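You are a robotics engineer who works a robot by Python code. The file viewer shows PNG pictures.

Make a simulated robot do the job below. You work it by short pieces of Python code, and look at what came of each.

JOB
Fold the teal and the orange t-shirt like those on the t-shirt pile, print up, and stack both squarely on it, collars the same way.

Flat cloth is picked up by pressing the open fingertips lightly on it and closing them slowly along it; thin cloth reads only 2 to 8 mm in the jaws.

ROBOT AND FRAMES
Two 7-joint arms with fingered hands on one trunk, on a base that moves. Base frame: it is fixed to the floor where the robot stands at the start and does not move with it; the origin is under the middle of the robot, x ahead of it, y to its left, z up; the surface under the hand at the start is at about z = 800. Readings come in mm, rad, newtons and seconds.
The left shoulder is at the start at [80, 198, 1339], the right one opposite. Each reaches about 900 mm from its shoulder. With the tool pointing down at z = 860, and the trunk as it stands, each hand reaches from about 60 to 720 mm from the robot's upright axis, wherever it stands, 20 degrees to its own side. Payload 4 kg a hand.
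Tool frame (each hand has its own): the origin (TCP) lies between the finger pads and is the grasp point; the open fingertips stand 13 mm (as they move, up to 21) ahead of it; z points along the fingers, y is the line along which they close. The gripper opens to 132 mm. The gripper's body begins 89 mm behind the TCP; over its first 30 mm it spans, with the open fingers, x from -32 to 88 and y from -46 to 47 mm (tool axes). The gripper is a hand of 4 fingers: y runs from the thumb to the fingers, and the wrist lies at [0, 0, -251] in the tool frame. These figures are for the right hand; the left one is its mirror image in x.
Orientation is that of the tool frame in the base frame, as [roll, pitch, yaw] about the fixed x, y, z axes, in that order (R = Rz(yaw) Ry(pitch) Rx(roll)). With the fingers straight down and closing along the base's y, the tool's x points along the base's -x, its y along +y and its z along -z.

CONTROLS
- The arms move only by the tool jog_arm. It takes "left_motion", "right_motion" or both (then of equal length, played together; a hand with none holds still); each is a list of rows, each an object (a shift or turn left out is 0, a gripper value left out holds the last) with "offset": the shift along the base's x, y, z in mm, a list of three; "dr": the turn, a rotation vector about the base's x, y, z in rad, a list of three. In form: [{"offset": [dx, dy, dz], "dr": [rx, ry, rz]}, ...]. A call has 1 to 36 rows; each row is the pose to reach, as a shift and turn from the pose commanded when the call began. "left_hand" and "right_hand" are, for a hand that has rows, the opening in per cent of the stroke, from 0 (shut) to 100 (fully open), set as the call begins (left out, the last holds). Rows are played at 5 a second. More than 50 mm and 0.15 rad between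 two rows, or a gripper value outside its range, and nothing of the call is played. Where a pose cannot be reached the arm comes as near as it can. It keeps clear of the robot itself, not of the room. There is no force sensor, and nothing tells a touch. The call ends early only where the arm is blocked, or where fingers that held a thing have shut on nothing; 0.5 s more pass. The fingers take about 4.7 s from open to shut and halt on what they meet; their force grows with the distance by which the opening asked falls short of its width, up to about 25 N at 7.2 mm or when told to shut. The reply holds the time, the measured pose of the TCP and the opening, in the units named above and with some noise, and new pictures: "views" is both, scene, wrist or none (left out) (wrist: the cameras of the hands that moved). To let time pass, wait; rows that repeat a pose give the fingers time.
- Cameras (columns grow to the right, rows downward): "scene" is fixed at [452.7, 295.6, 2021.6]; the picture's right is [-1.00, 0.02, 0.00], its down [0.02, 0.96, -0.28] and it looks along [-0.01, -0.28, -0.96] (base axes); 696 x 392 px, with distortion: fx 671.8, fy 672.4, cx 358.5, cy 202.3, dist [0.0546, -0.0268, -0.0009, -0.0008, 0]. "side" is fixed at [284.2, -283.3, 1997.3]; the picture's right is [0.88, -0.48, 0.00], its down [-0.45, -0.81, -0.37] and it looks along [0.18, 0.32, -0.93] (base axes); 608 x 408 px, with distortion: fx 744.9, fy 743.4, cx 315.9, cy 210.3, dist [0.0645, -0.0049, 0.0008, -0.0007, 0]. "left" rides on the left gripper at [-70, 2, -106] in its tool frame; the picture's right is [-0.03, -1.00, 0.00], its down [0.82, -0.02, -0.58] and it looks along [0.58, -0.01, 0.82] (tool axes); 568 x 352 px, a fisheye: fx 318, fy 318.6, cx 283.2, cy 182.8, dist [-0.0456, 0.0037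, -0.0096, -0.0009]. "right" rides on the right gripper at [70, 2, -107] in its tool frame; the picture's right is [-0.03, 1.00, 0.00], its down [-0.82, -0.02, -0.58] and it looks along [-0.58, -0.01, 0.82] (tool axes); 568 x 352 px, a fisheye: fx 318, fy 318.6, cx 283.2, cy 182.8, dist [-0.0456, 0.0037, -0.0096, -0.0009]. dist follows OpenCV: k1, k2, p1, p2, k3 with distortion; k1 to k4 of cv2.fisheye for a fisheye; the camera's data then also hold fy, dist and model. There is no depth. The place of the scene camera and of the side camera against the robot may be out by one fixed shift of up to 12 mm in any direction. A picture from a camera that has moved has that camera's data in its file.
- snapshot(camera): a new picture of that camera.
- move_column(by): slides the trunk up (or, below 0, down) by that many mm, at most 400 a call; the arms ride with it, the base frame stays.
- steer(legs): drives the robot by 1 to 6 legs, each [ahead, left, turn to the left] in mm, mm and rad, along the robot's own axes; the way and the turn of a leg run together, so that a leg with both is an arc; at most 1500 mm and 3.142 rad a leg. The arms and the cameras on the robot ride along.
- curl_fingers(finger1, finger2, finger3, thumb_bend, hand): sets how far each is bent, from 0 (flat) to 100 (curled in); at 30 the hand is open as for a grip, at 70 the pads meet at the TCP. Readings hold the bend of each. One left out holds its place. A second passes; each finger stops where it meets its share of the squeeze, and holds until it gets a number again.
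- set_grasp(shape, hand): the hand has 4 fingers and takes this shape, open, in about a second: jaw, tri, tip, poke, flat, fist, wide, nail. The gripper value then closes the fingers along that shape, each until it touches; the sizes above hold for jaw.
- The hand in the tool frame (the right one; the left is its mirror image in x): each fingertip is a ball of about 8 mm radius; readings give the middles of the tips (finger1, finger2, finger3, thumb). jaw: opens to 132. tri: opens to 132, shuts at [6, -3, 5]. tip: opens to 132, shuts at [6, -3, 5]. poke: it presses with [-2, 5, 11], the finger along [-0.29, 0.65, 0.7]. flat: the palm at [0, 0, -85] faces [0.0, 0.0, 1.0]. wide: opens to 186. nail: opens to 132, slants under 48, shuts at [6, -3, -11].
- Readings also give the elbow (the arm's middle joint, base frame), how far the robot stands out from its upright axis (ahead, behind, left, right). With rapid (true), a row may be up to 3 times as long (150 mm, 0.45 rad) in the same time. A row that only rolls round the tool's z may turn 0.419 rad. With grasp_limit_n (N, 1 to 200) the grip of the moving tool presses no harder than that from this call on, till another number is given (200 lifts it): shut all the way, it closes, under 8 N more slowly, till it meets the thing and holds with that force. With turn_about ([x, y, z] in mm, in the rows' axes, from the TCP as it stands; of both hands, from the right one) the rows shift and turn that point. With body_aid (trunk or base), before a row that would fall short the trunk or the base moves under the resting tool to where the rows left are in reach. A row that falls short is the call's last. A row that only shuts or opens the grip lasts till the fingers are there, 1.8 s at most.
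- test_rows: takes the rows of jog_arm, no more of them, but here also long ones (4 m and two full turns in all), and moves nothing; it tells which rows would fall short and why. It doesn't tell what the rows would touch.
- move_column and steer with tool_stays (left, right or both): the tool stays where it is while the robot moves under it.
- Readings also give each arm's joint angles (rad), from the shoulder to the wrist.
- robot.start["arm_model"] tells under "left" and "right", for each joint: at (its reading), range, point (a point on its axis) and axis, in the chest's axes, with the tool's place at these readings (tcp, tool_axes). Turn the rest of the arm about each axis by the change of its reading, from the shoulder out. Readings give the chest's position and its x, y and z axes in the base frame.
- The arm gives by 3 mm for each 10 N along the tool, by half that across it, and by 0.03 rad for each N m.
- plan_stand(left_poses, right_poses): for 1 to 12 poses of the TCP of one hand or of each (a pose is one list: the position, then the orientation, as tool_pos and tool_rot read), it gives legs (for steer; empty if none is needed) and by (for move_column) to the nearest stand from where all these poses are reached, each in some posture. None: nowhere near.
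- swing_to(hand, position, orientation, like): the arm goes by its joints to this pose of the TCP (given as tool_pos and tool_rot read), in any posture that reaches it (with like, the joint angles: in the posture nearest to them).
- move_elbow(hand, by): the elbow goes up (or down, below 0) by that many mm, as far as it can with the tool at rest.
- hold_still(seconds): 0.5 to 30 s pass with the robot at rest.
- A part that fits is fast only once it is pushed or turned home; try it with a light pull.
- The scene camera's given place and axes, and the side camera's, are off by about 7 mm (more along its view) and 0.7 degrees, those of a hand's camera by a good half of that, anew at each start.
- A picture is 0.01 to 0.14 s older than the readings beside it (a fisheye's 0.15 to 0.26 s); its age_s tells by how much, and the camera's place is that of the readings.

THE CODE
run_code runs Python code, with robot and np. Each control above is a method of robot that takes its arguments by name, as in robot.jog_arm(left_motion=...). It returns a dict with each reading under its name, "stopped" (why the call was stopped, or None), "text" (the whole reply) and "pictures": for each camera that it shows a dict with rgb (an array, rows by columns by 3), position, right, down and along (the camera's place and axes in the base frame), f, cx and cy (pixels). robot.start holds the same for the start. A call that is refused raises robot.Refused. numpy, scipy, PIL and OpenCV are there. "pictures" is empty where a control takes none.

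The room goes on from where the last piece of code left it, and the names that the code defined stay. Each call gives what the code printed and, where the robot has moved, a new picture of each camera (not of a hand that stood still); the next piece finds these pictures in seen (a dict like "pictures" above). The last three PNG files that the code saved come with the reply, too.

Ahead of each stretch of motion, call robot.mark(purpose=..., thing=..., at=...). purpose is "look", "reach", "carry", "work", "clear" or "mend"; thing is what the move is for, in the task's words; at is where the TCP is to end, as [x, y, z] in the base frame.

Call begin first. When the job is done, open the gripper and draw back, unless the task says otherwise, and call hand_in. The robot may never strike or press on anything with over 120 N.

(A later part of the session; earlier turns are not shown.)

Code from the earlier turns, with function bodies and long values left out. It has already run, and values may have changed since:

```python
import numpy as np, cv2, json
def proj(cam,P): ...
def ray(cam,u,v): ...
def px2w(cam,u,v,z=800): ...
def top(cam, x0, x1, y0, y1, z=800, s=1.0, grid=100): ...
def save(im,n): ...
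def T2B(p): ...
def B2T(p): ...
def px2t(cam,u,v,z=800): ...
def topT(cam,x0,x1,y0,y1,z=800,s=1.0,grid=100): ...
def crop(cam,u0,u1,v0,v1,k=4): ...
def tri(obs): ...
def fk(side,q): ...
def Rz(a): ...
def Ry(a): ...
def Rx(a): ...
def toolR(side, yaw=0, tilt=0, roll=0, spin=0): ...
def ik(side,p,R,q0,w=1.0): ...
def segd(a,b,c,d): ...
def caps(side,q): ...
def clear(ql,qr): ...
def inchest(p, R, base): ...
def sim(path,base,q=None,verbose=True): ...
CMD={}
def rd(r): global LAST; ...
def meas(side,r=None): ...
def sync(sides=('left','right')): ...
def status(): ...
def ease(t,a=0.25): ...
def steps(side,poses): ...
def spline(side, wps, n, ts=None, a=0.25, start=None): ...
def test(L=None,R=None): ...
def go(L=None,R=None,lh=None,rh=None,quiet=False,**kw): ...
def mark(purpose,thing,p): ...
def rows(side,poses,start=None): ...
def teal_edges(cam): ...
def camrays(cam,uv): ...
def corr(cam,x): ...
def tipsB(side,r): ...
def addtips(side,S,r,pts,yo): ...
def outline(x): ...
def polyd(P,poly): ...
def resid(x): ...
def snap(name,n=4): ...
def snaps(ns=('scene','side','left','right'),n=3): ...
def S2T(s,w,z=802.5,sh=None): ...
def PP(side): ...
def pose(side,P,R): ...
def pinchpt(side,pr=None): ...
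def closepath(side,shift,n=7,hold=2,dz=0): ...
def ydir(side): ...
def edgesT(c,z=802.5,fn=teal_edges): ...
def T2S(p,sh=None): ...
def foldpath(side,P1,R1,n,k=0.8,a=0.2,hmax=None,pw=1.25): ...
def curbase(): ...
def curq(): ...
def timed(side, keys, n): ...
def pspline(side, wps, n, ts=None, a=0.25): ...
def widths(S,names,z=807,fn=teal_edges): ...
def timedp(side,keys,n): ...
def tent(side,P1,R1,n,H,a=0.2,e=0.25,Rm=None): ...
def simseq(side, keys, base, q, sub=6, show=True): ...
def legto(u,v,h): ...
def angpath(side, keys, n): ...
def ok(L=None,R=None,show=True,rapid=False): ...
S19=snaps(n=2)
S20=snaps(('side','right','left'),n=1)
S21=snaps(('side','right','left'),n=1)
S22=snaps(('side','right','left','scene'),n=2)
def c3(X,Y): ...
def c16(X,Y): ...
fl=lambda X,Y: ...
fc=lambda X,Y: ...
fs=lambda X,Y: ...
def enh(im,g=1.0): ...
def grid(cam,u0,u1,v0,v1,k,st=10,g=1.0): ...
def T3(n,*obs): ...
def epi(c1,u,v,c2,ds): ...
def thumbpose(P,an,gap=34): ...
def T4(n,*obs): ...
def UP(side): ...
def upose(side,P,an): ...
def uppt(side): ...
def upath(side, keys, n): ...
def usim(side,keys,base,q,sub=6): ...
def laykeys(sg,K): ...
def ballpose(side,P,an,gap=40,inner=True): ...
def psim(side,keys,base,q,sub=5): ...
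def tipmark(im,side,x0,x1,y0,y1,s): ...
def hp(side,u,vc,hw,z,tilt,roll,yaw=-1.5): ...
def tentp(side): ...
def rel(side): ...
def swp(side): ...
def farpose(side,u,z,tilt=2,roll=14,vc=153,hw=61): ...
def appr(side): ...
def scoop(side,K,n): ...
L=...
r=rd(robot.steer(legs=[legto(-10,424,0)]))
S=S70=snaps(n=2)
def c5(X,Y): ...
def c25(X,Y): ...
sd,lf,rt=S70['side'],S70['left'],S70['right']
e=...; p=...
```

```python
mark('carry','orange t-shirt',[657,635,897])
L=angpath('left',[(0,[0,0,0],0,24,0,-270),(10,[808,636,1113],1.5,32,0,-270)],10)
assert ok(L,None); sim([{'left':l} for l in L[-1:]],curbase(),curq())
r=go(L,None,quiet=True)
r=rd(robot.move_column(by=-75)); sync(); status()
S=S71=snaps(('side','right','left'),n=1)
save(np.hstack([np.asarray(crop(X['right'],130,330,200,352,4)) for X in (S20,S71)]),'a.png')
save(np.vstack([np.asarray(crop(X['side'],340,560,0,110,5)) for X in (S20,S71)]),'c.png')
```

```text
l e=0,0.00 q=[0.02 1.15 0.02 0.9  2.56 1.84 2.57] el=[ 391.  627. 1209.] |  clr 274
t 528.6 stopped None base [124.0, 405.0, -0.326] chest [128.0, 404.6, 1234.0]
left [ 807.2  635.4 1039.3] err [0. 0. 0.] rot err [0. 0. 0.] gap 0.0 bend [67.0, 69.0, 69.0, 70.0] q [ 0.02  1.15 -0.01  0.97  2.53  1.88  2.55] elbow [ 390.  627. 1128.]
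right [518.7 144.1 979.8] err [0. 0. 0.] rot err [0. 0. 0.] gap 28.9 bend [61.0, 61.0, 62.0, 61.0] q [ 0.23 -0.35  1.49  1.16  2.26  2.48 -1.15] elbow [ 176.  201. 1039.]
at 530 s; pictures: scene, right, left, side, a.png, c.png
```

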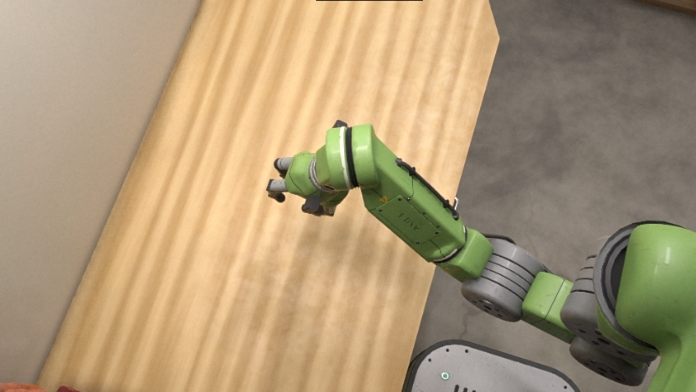

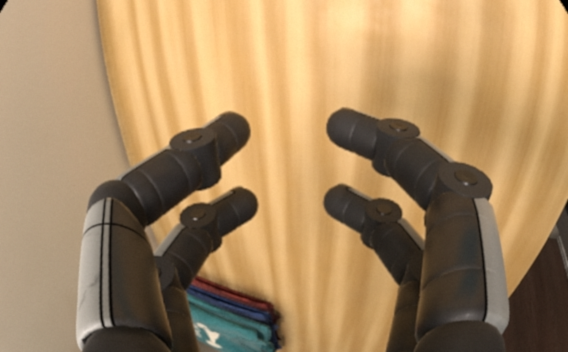

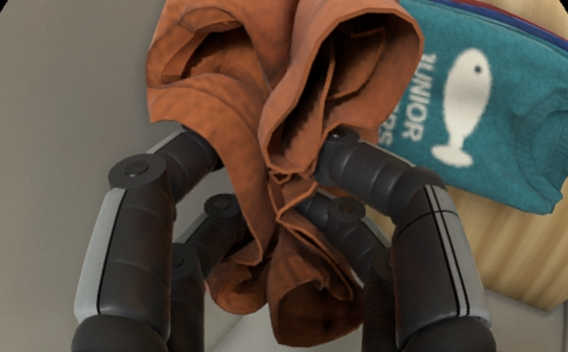

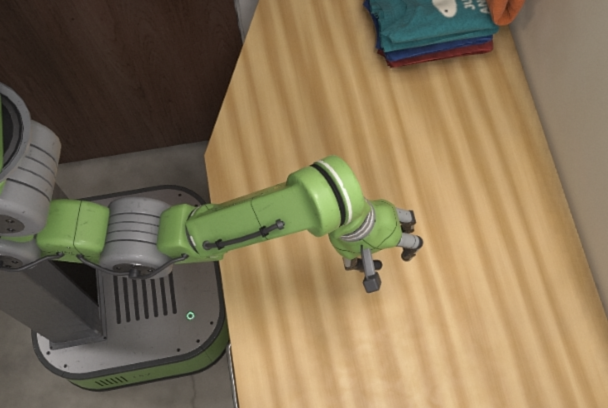

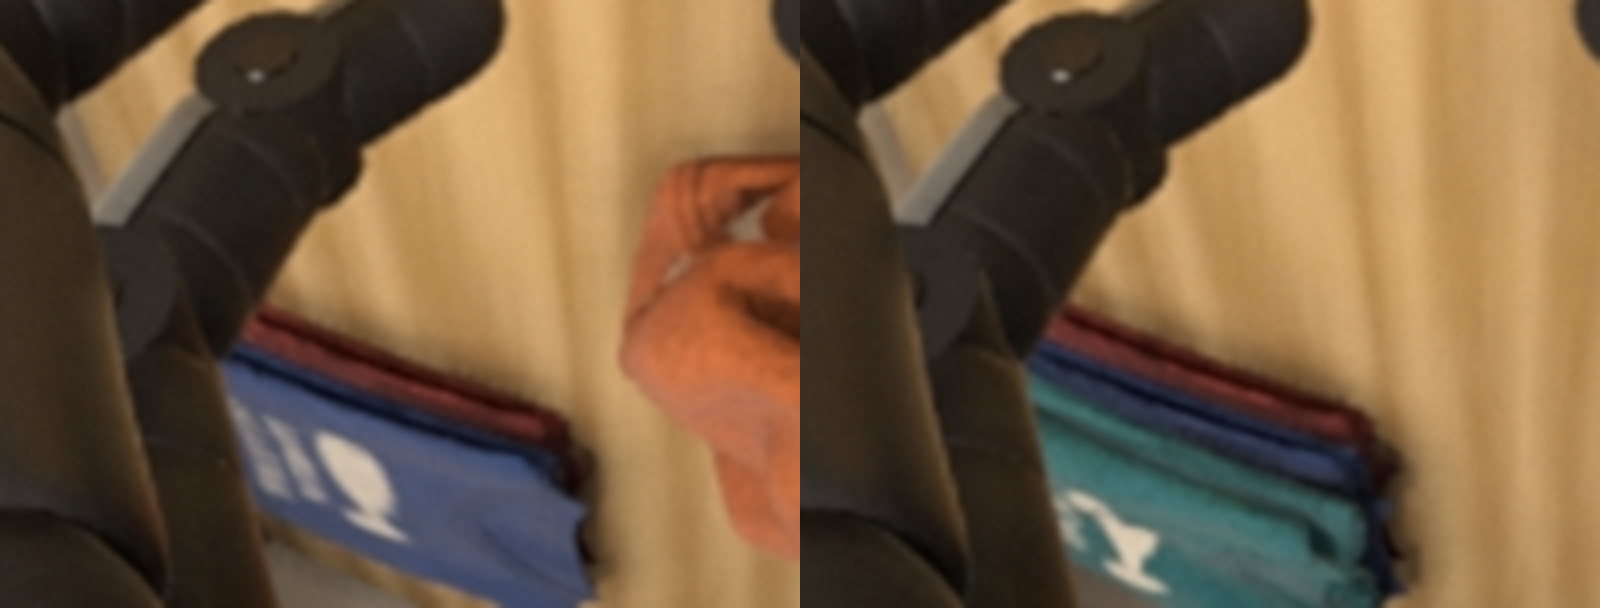

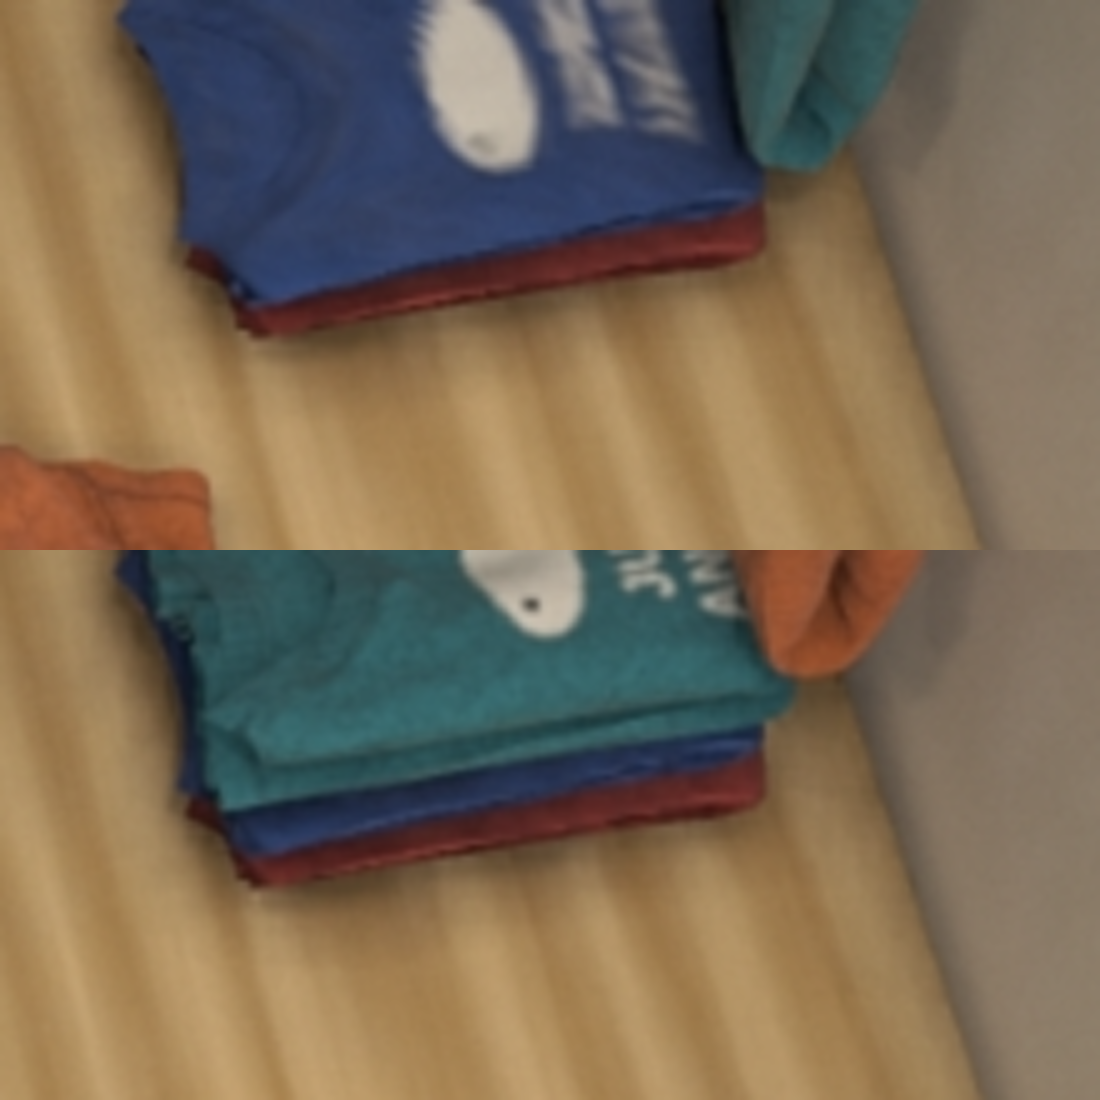

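```python
sd=S71['side']
for z in (876,882,888):
    print(z,[px2t(sd,340+X/5,Y/5,z).round() for X,Y in [(778,118),(810,127),(845,115)]])
sd=S20['side']
for z in (849,):
    print('teal then',z,[px2t(sd,340+X/5,Y/5,z).round() for X,Y in [(758,160),(795,168),(828,163)]])
# teal height from the fish eye (side + left camera)
p,e=tri([(S71['side'],340+531/5,55/5),(S71['left'],477.5,69)]); print('fish eye',B2T(p).round(1),e)
p,e=tri([(S71['side'],340+531/5,55/5),(S22['side'],340+531/5,55/5),(S71['left'],477.5,69)]); print('fish eye',B2T(p).round(1),e)
save(np.hstack([topT(c,560,880,480,780,z=858,s=2,grid=50) for c in (S71['side'],S71['left'],S22['left'])]),'a.png')
```

```text
876 [array([815., 553., 876.]), array([825., 547., 876.]), array([839., 550., 876.])]
882 [array([813., 549., 882.]), array([823., 543., 882.]), array([836., 546., 882.])]
888 [array([811., 545., 888.]), array([820., 540., 888.]), array([834., 542., 888.])]
teal then 849 [array([814., 555., 849.]), array([827., 549., 849.]), array([839., 548., 849.])]
fish eye [736.1 599.8 872.6] [array([-0.6, -0.3]), array([-0.9, -1.3])]
fish eye [736.4 599.6 872.5] [array([-0.4, -0.2]), array([-0.4, -0.2]), array([-1.2, -1.7])]
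at 530 s; pictures: a.png
```

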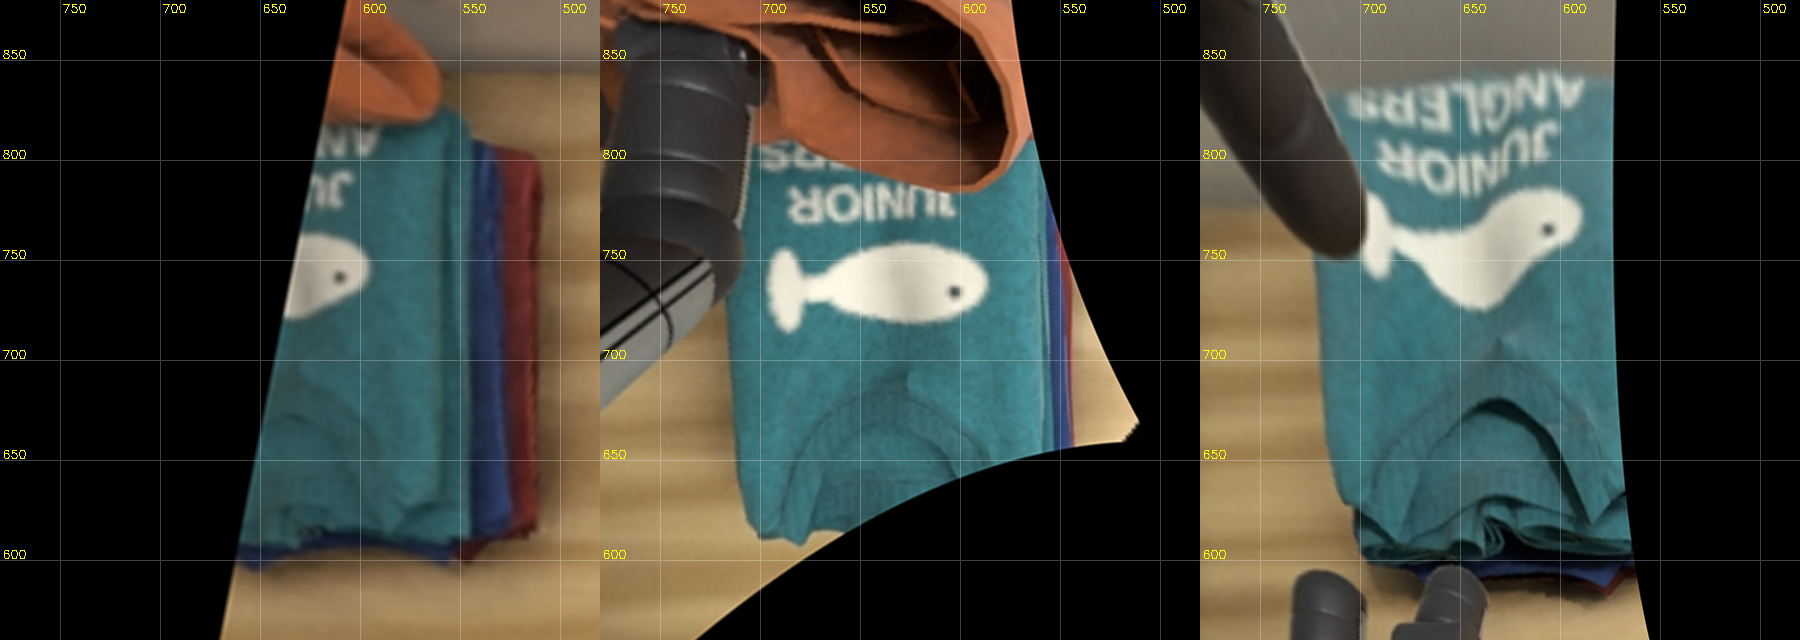

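```python
L=angpath('left',[(0,[0,0,0],1.5,32,0,-270),(4,[796,639,1022],1.5,33,0,-270),(8,[768,639,1012],1.5,37,0,-270),(13,[726,638,984],1.5,42,0,-270),(18,[686,636,941],1.5,47,0,-270),(23,[657,635,900],1.5,50,0,-270)],23)
assert ok(L,None); sim([{'left':l} for l in L[2::4]],curbase(),curq())
r=go(L,None)
S=S72=snaps(('side','right','left'),n=1)
save(np.hstack([np.asarray(crop(X['right'],130,330,200,352,4)) for X in (S21,S72)]),'a.png')
save(np.hstack([np.asarray(crop(X['left'],0,568,0,352,1.5)) for X in (S21,S72)]),'b.png')
save(np.vstack([np.asarray(crop(X['side'],340,560,0,110,5)) for X in (S21,S72)]),'c.png')
```

```text
l e=0,0.00 q=[ 0.03  1.1  -0.01  1.01  2.55  1.86  2.55] el=[ 384.  628. 1113.] |  clr 274
l e=0,0.00 q=[0.03 0.92 0.05 1.23 2.52 1.92 2.52] el=[ 361.  628. 1068.] |  clr 274
l e=0,0.00 q=[0.03 0.72 0.09 1.46 2.52 1.92 2.52] el=[ 326.  628. 1019.] |  clr 274
l e=0,0.00 q=[0.03 0.53 0.1  1.66 2.56 1.84 2.56] el=[281. 626. 975.] |  clr 273
l e=0,0.00 q=[0.03 0.36 0.07 1.81 2.63 1.68 2.63] el=[231. 625. 940.] |  clr 273
l e=0,0.00 q=[0.03 0.25 0.04 1.88 2.69 1.54 2.69] el=[192. 624. 921.] |  clr 272
t 535.2 stopped None base [124.0, 405.0, -0.326] chest [126.9, 405.0, 1234.0]
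left [656.3 634.3 899.3] err [-0.7 -0.7 -0.7] rot err [-0.002  0.003 -0.001] gap 0.0 bend [67.0, 69.0, 69.0, 70.0] q [0.02 0.22 0.07 1.88 2.69 1.55 2.69] elbow [190. 625. 920.]
right [519.  143.7 979.7] err [ 0.3 -0.4 -0.1] rot err [0. 0. 0.] gap 28.9 bend [61.0, 61.0, 62.0, 61.0] q [ 0.23 -0.34  1.48  1.15  2.26  2.48 -1.15] elbow [ 177.  202. 1039.]
at 538 s; pictures: scene, left, side, a.png, b.png, c.png
```

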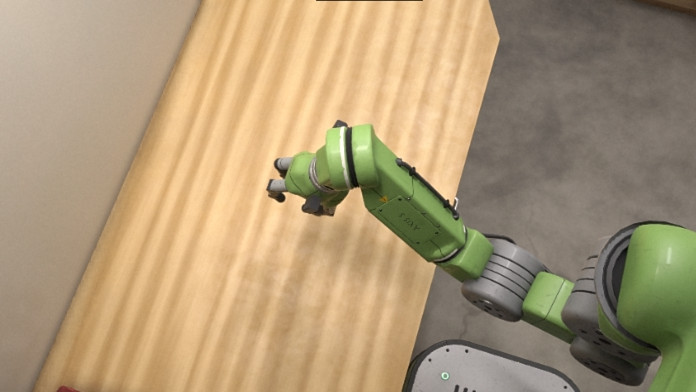

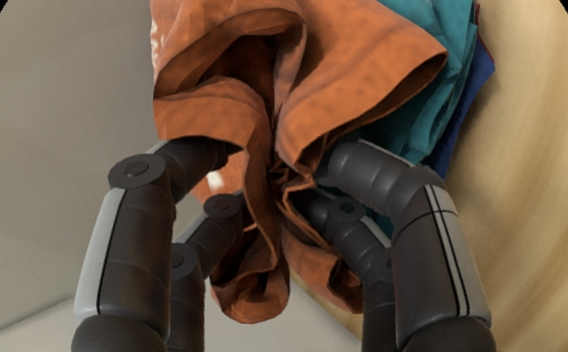

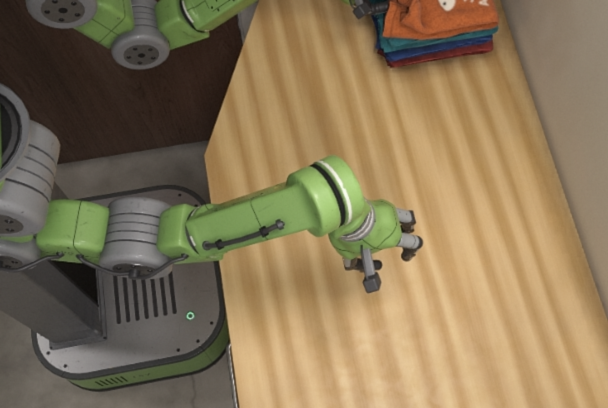

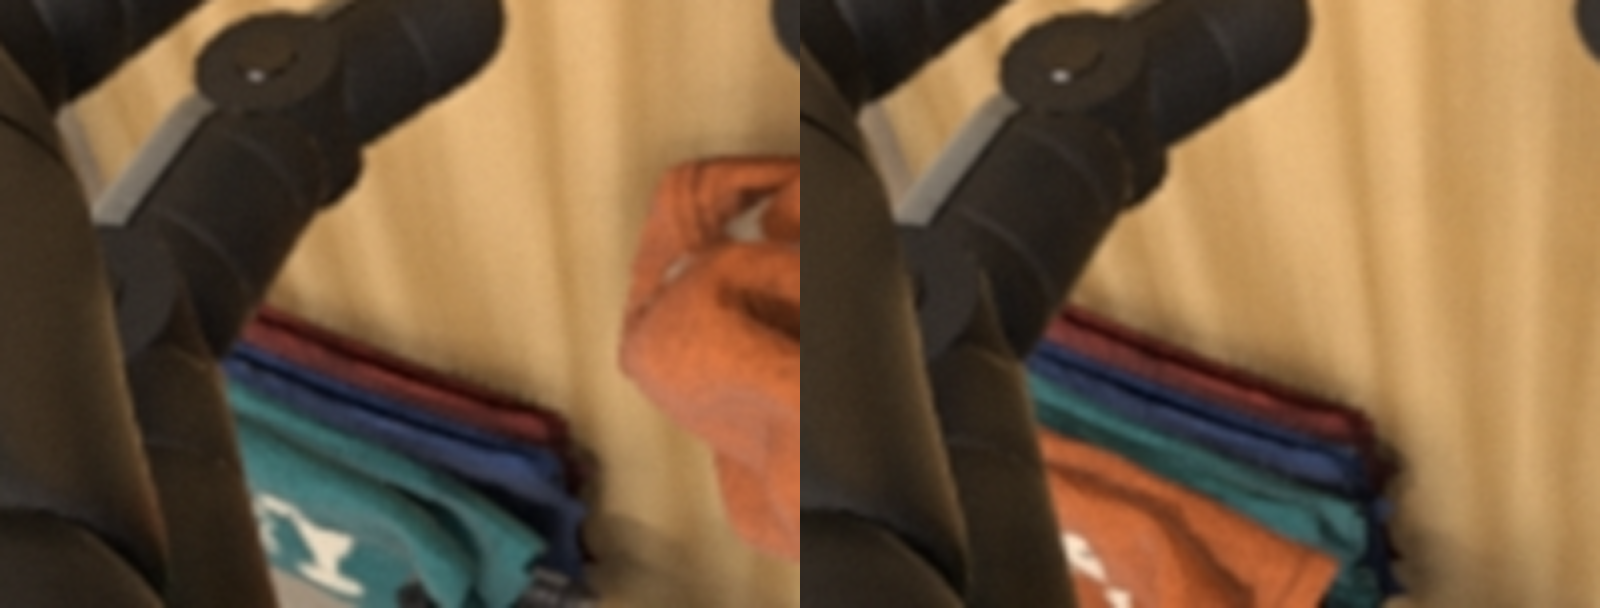

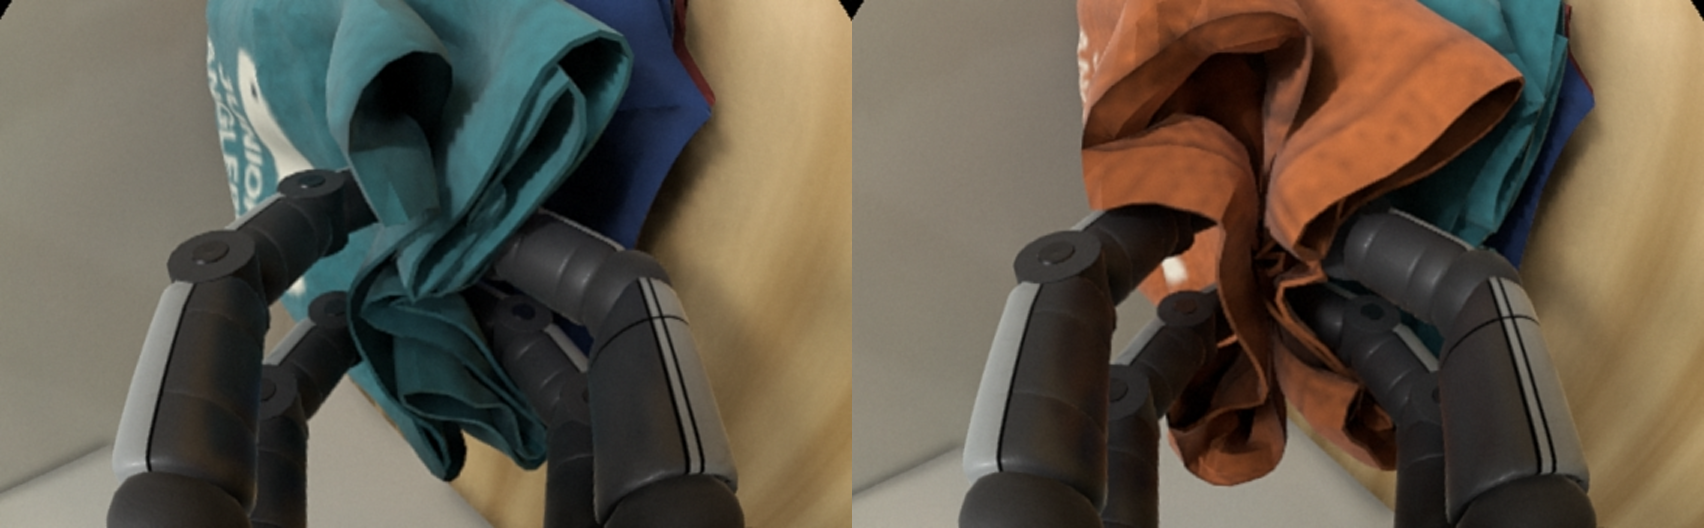

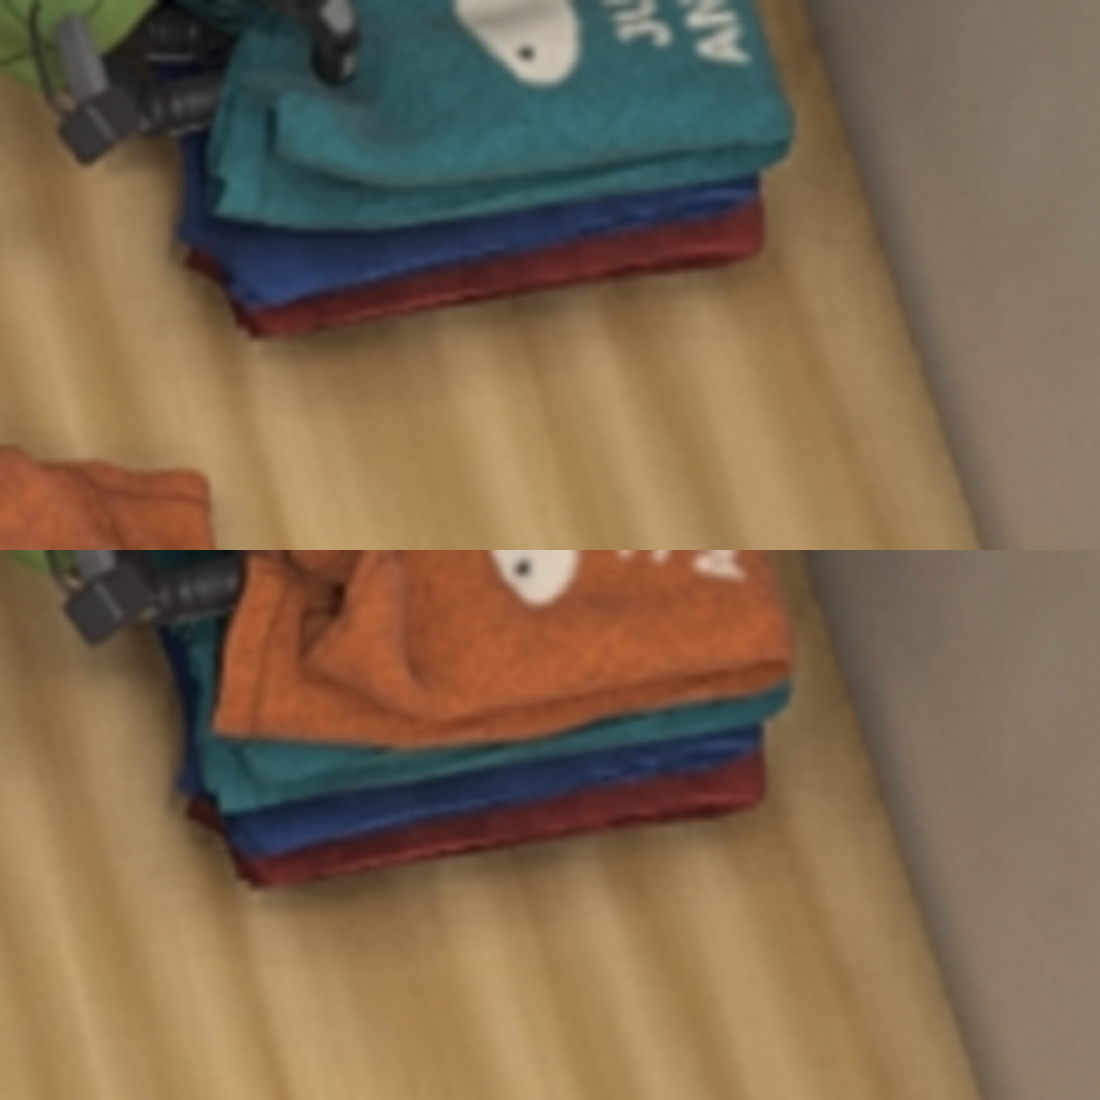

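```python
sd=S72['side']
print([px2t(sd,340+X/5,Y/5,z).round() for X,Y,z in [(790,95,880),(770,135,868),(400,197,872),(215,183,880)]])
p,e=tri([(sd,340+215/5,183/5),(S72['left'],447,50),(S72['right'],130+(1340-800)/4,200+563/4)]); print('hem corner',B2T(p).round(1),e)
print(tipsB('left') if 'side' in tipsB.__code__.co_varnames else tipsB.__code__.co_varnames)
save(crop(S72['left'],100,500,0,352,3.5),'b.png')
```

```text
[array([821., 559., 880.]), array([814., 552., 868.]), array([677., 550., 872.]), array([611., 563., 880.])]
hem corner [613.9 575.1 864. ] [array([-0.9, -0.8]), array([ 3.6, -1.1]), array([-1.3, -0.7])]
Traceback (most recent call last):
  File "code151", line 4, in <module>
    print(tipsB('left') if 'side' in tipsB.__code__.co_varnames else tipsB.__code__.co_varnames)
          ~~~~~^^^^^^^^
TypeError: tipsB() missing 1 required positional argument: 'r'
at 538 s; pictures: none, as the robot has not moved
```

```python
L=angpath('left',[(0,[0,0,0],1.5,50,0,-270),(3,[654,635,903],1.5,50,0,-270),(8,[652,635,913],1.5,50,0,-270),(15,[575,633,916],1.5,50,0,-270),(21,[552,631,985],1.5,45,0,-270)],21)
assert ok(L,None); sim([{'left':l} for l in L[2::4]],curbase(),curq())
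mark('clear','orange t-shirt',L[-1][0])
r=go(L,None,lh=36)
S=S73=snaps(('side','right','left','scene'),n=2)
save(np.hstack([np.asarray(crop(S73['right'],130,330,200,352,4)),np.asarray(crop(S73['side'],340,560,0,152,4))]),'a.png')
save(crop(S73['left'],0,568,0,352,2.5),'c.png')
save(np.hstack([topT(S73[c],560,880,480,780,z=885,s=2,grid=50) for c in ('side','left')]),'b.png')
```

```text
l e=0,0.00 q=[0.03 0.23 0.07 1.88 2.68 1.55 2.69] el=[190. 624. 921.] |  clr 272
l e=0,0.00 q=[0.03 0.23 0.08 1.89 2.67 1.59 2.67] el=[193. 624. 922.] |  clr 272
l e=0,0.00 q=[0.03 0.15 0.1  1.98 2.65 1.63 2.65] el=[171. 623. 915.] |  clr 270
l e=0,0.00 q=[0.02 0.01 0.13 2.15 2.62 1.69 2.63] el=[128. 622. 905.] |  clr 267
l e=0,0.00 q=[0.02 0.03 0.3  2.17 2.43 2.08 2.44] el=[161. 623. 919.] |  clr 267
t 547.7 stopped None base [124.0, 405.0, -0.326] chest [126.5, 405.1, 1234.0]
left [551.5 630.7 984.9] err [-0.5 -0.3 -0.1] rot err [-0.004 -0.002 -0.001] gap 49.0 bend [56.0, 56.0, 56.0, 55.0] q [0.02 0.04 0.36 2.16 2.34 2.23 2.36] elbow [176. 623. 926.]
right [518.9 143.6 979.7] err [ 0.2 -0.5 -0.1] rot err [0. 0. 0.] gap 28.9 bend [61.0, 61.0, 62.0, 61.0] q [ 0.23 -0.34  1.48  1.15  2.26  2.48 -1.15] elbow [ 177.  201. 1039.]
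at 548 s; pictures: scene, left, side, a.png, c.png, b.png
```

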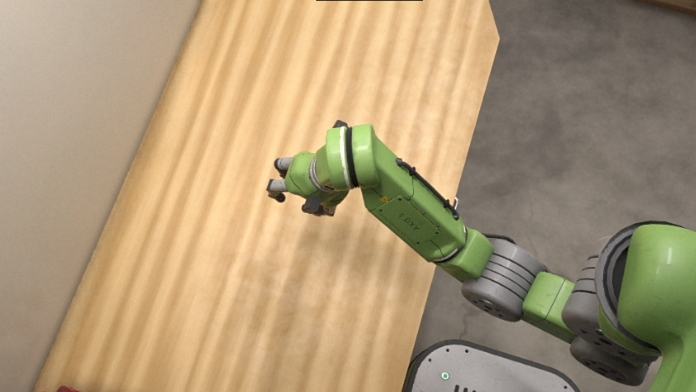

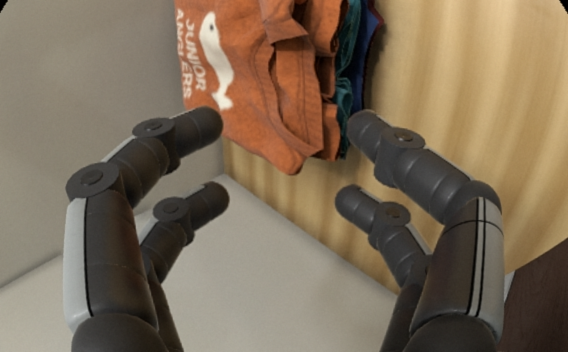

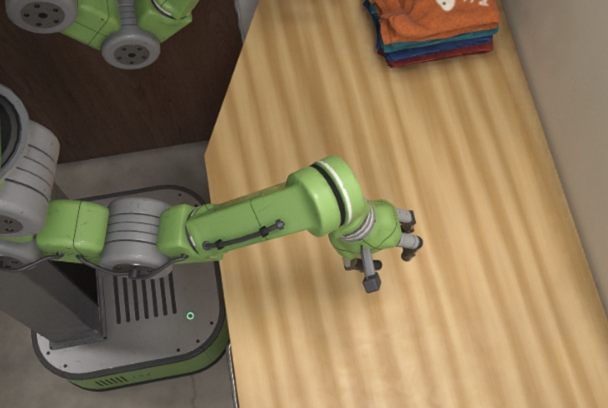

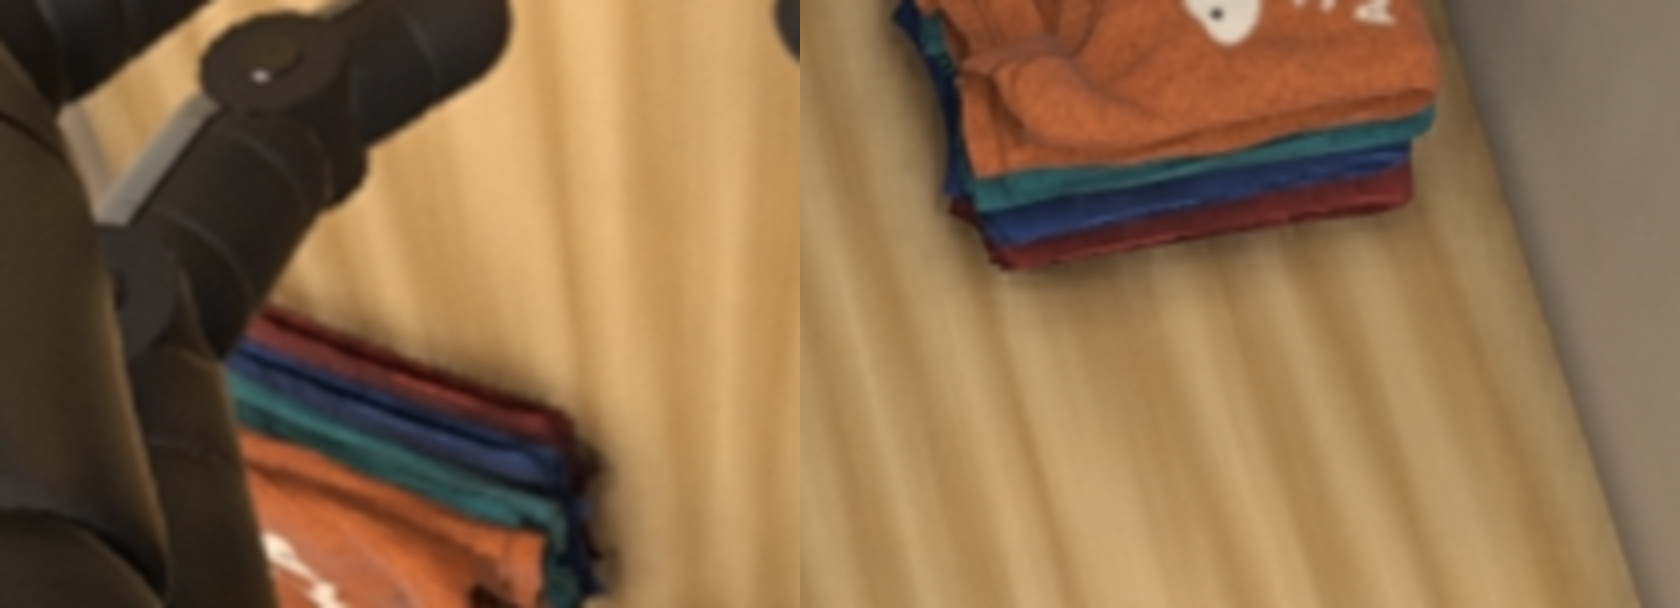

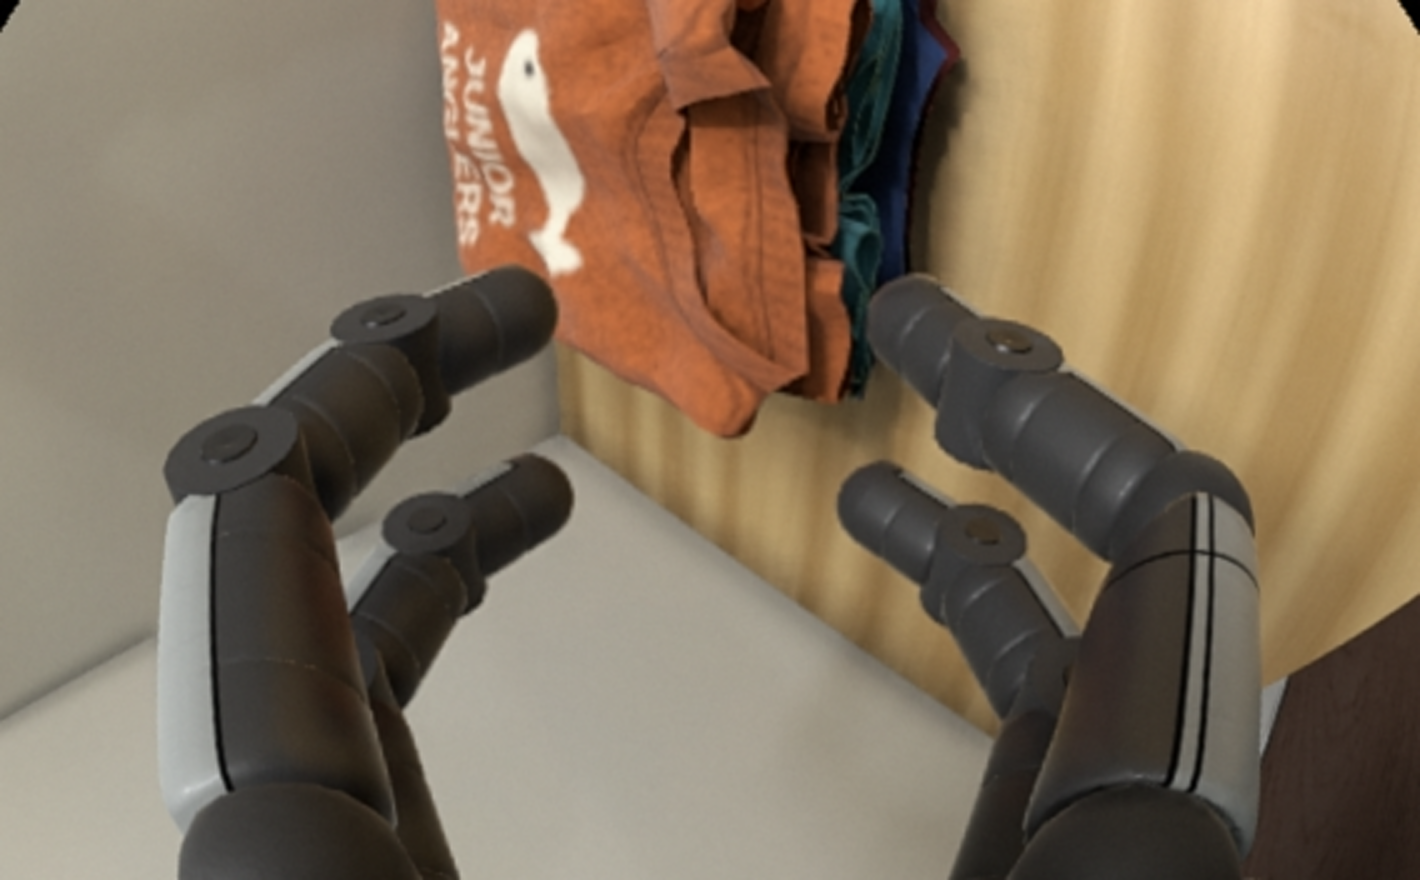

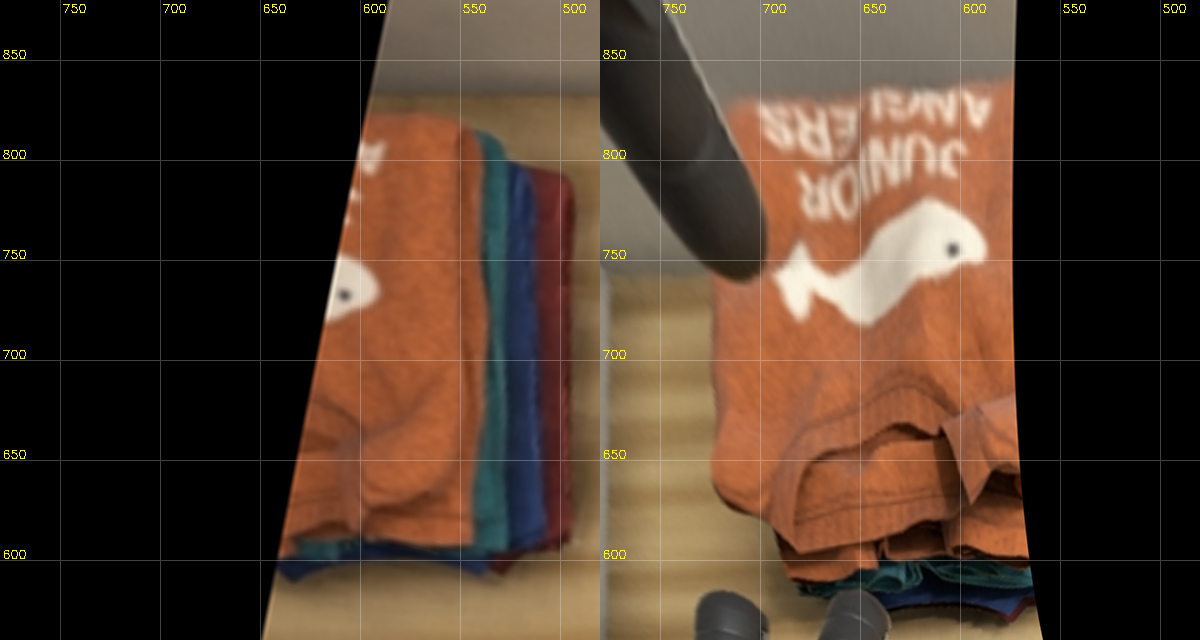

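```python
save(enh(crop(S73['side'],355,455,0,70,12)),'a.png')
save(enh(crop(S73['left'],230,400,0,190,6)),'b.png')
save(enh(crop(S73['right'],180,300,290,352,10)),'c.png')
p,e=tri([(S73['side'],340+(1216-800)/4,14/4),(S73['left'],*c25(529,68))]); print('fish eye',B2T(p).round(1),e)
```

```text
fish eye [728.5 598.  900.5] [array([ 0.2, -1. ]), array([ 1.2, -1.4])]
at 548 s; pictures: a.png, b.png, c.png
```

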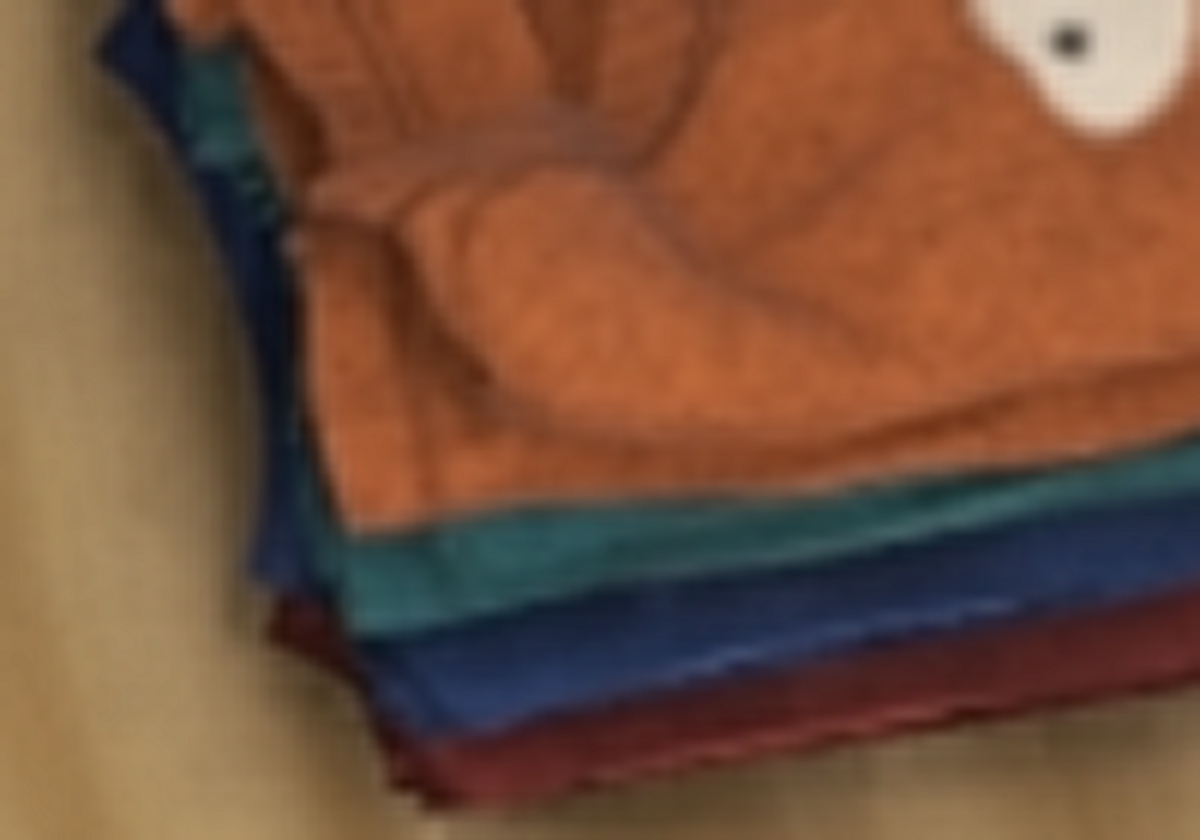

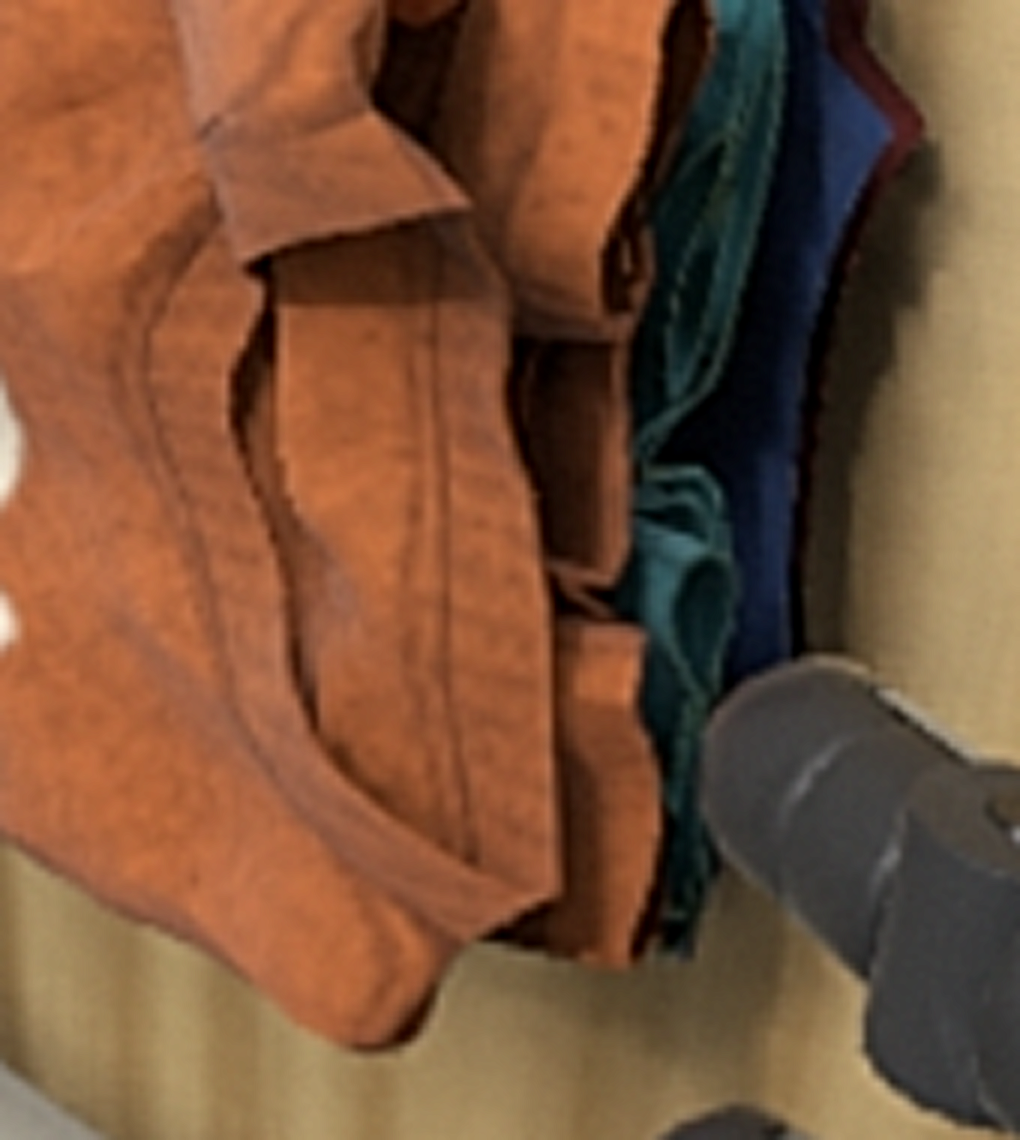

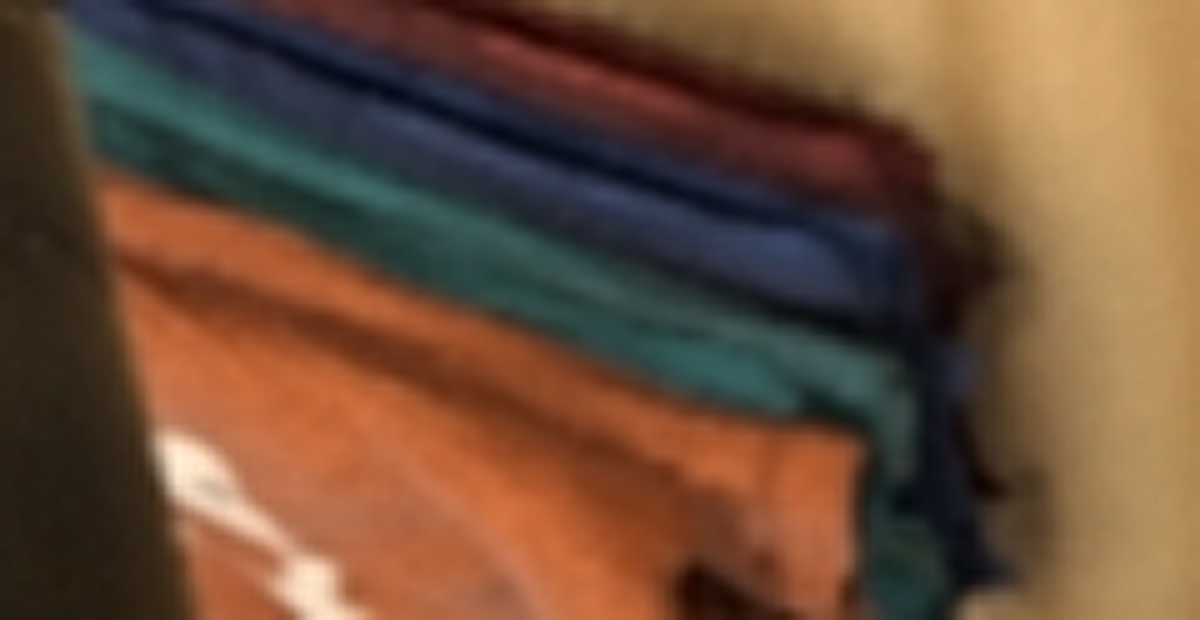

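```python
sd,lf,rt=S73['side'],S73['left'],S73['right']
def a12(X,Y): return (355+(X+.5)/12-.5,(Y+.5)/12-.5)
def b6(X,Y): return (230+(X+.5)/6-.5,(Y+.5)/6-.5)
def c10(X,Y): return (180+(X+.5)/10-.5,290+(Y+.5)/10-.5)
for nm,ob in {'collar tip':[(sd,*a12(305,198)),(lf,*b6(470,205))],
 'collar kink':[(sd,*a12(555,100)),(lf,*b6(245,265))],
 'seam/shoulder':[(sd,*a12(398,228)),(lf,*b6(375,110))],
 'hem corner':[(sd,*a12(348,532)),(rt,*c10(865,432))],
 'blue collar pt':[(sd,*a12(255,572)),(lf,*b6(892,128)),(rt,*c10(975,360))],
 'red collar pt':[(sd,*a12(268,632)),(lf,*b6(925,128)),(rt,*c10(1000,265))]}.items():
    p,e=tri(ob); print(nm,B2T(p).round(1),e)
for z in (890,900,910): print(z,'left shoulder',px2t(lf,*b6(370,1045),z).round(),'left collar',px2t(lf,*b6(558,895),z).round(),'hemL',px2t(lf,*b6(630,965),z-25).round())
```

```text
collar tip [610.5 590.2 904.3] [array([ 0.2, -0.5]), array([ 1.2, -0.8])]
collar kink [651.9 604.8 897.8] [array([ 0.2, -0.6]), array([ 1., -1.])]
seam/shoulder [622.2 580.7 907.2] [array([ 0.3, -0.6]), array([ 1.4, -1. ])]
hem corner [614.3 565.  853.3] [array([-0.5, -0. ]), array([-0.5, -0.2])]
blue collar pt [605.8 580.6 824.1] [array([-0.3, -0.5]), array([-0.4, -0.7]), array([ 0.1, -0.4])]
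red collar pt [610.2 581.8 803.6] [array([ 0. , -0.1]), array([ 0.7, -0. ]), array([-0.3, -0. ])]
890 left shoulder [630. 716. 890.] left collar [600. 678. 890.] hemL [604. 700. 865.]
900 left shoulder [621. 707. 900.] left collar [593. 671. 900.] hemL [597. 693. 875.]
910 left shoulder [612. 698. 910.] left collar [586. 664. 910.] hemL [591. 686. 885.]
at 548 s; pictures: none, as the robot has not moved
```

```python
L=angpath('left',[(0,[0,0,0],1.5,45,0,-270),(16,[585,540,1085],1.5,25,0,-270)],16)
pR=CMD['right'][0]
R=angpath('right',[(0,[0,0,0],0,22,0,90),(16,[pR[0]-70,pR[1]-20,pR[2]+30],0,22,0,90)],16)
print(ok(L,R)); sim([{'left':l,'right':r_} for l,r_ in list(zip(L,R))[3::4]],curbase(),curq());
# where the pile would be seen from the end pose
p,Rm=L[-1]
import inspect
print(Rm.round(2))
camp=p+Rm@np.array([-70,2,-106]); rgt=Rm@np.array([-0.03,-1,0]); dwn=Rm@np.array([0.82,-0.02,-0.58]); al=Rm@np.array([0.58,-0.01,0.82])
for q in ([605,550,880],[605,722,880],[828,550,880],[828,722,880]):
    d=np.array(q)-camp; x,y,z=d@rgt,d@dwn,d@al; rr=np.hypot(x,y); th=np.arctan2(rr,z); print(q,round(283+318*th*x/rr),round(183+318*th*y/rr))
```

```text
True
l e=0,0.00 q=[-0.02  0.09  0.46  2.05  2.2   2.4   2.26] el=[203. 617. 943.] | r e=0,0.00 q=[ 0.24 -0.38  1.51  1.17  2.25  2.5  -1.17] el=[ 170.  201. 1040.] |  clr 267
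l e=0,0.00 q=[-0.11  0.12  0.8   1.7   1.91  2.7   2.07] el=[242. 602. 994.] | r e=0,0.00 q=[ 0.28 -0.49  1.6   1.21  2.22  2.56 -1.24] el=[ 152.  202. 1045.] |  clr 263
l e=0,0.00 q=[-0.17  0.16  1.14  1.24  1.74  2.86  1.97] el=[ 263.  586. 1059.] | r e=0,0.00 q=[ 0.32 -0.58  1.66  1.28  2.17  2.65 -1.35] el=[ 138.  203. 1046.] |  clr 259
l e=0,0.00 q=[-0.2   0.21  1.28  1.    1.74  2.86  2.  ] el=[ 269.  580. 1092.] | r e=0,0.00 q=[ 0.34 -0.6   1.66  1.33  2.11  2.72 -1.43] el=[ 133.  203. 1045.] |  clr 257
[[-0.03  0.91  0.42]
 [ 1.    0.02  0.01]
 [ 0.    0.42 -0.91]]
[605, 550, 880] 352 73
[605, 722, 880] 330 209
[828, 550, 880] 178 49
[828, 722, 880] 188 162
at 548 s; pictures: scene, side
```

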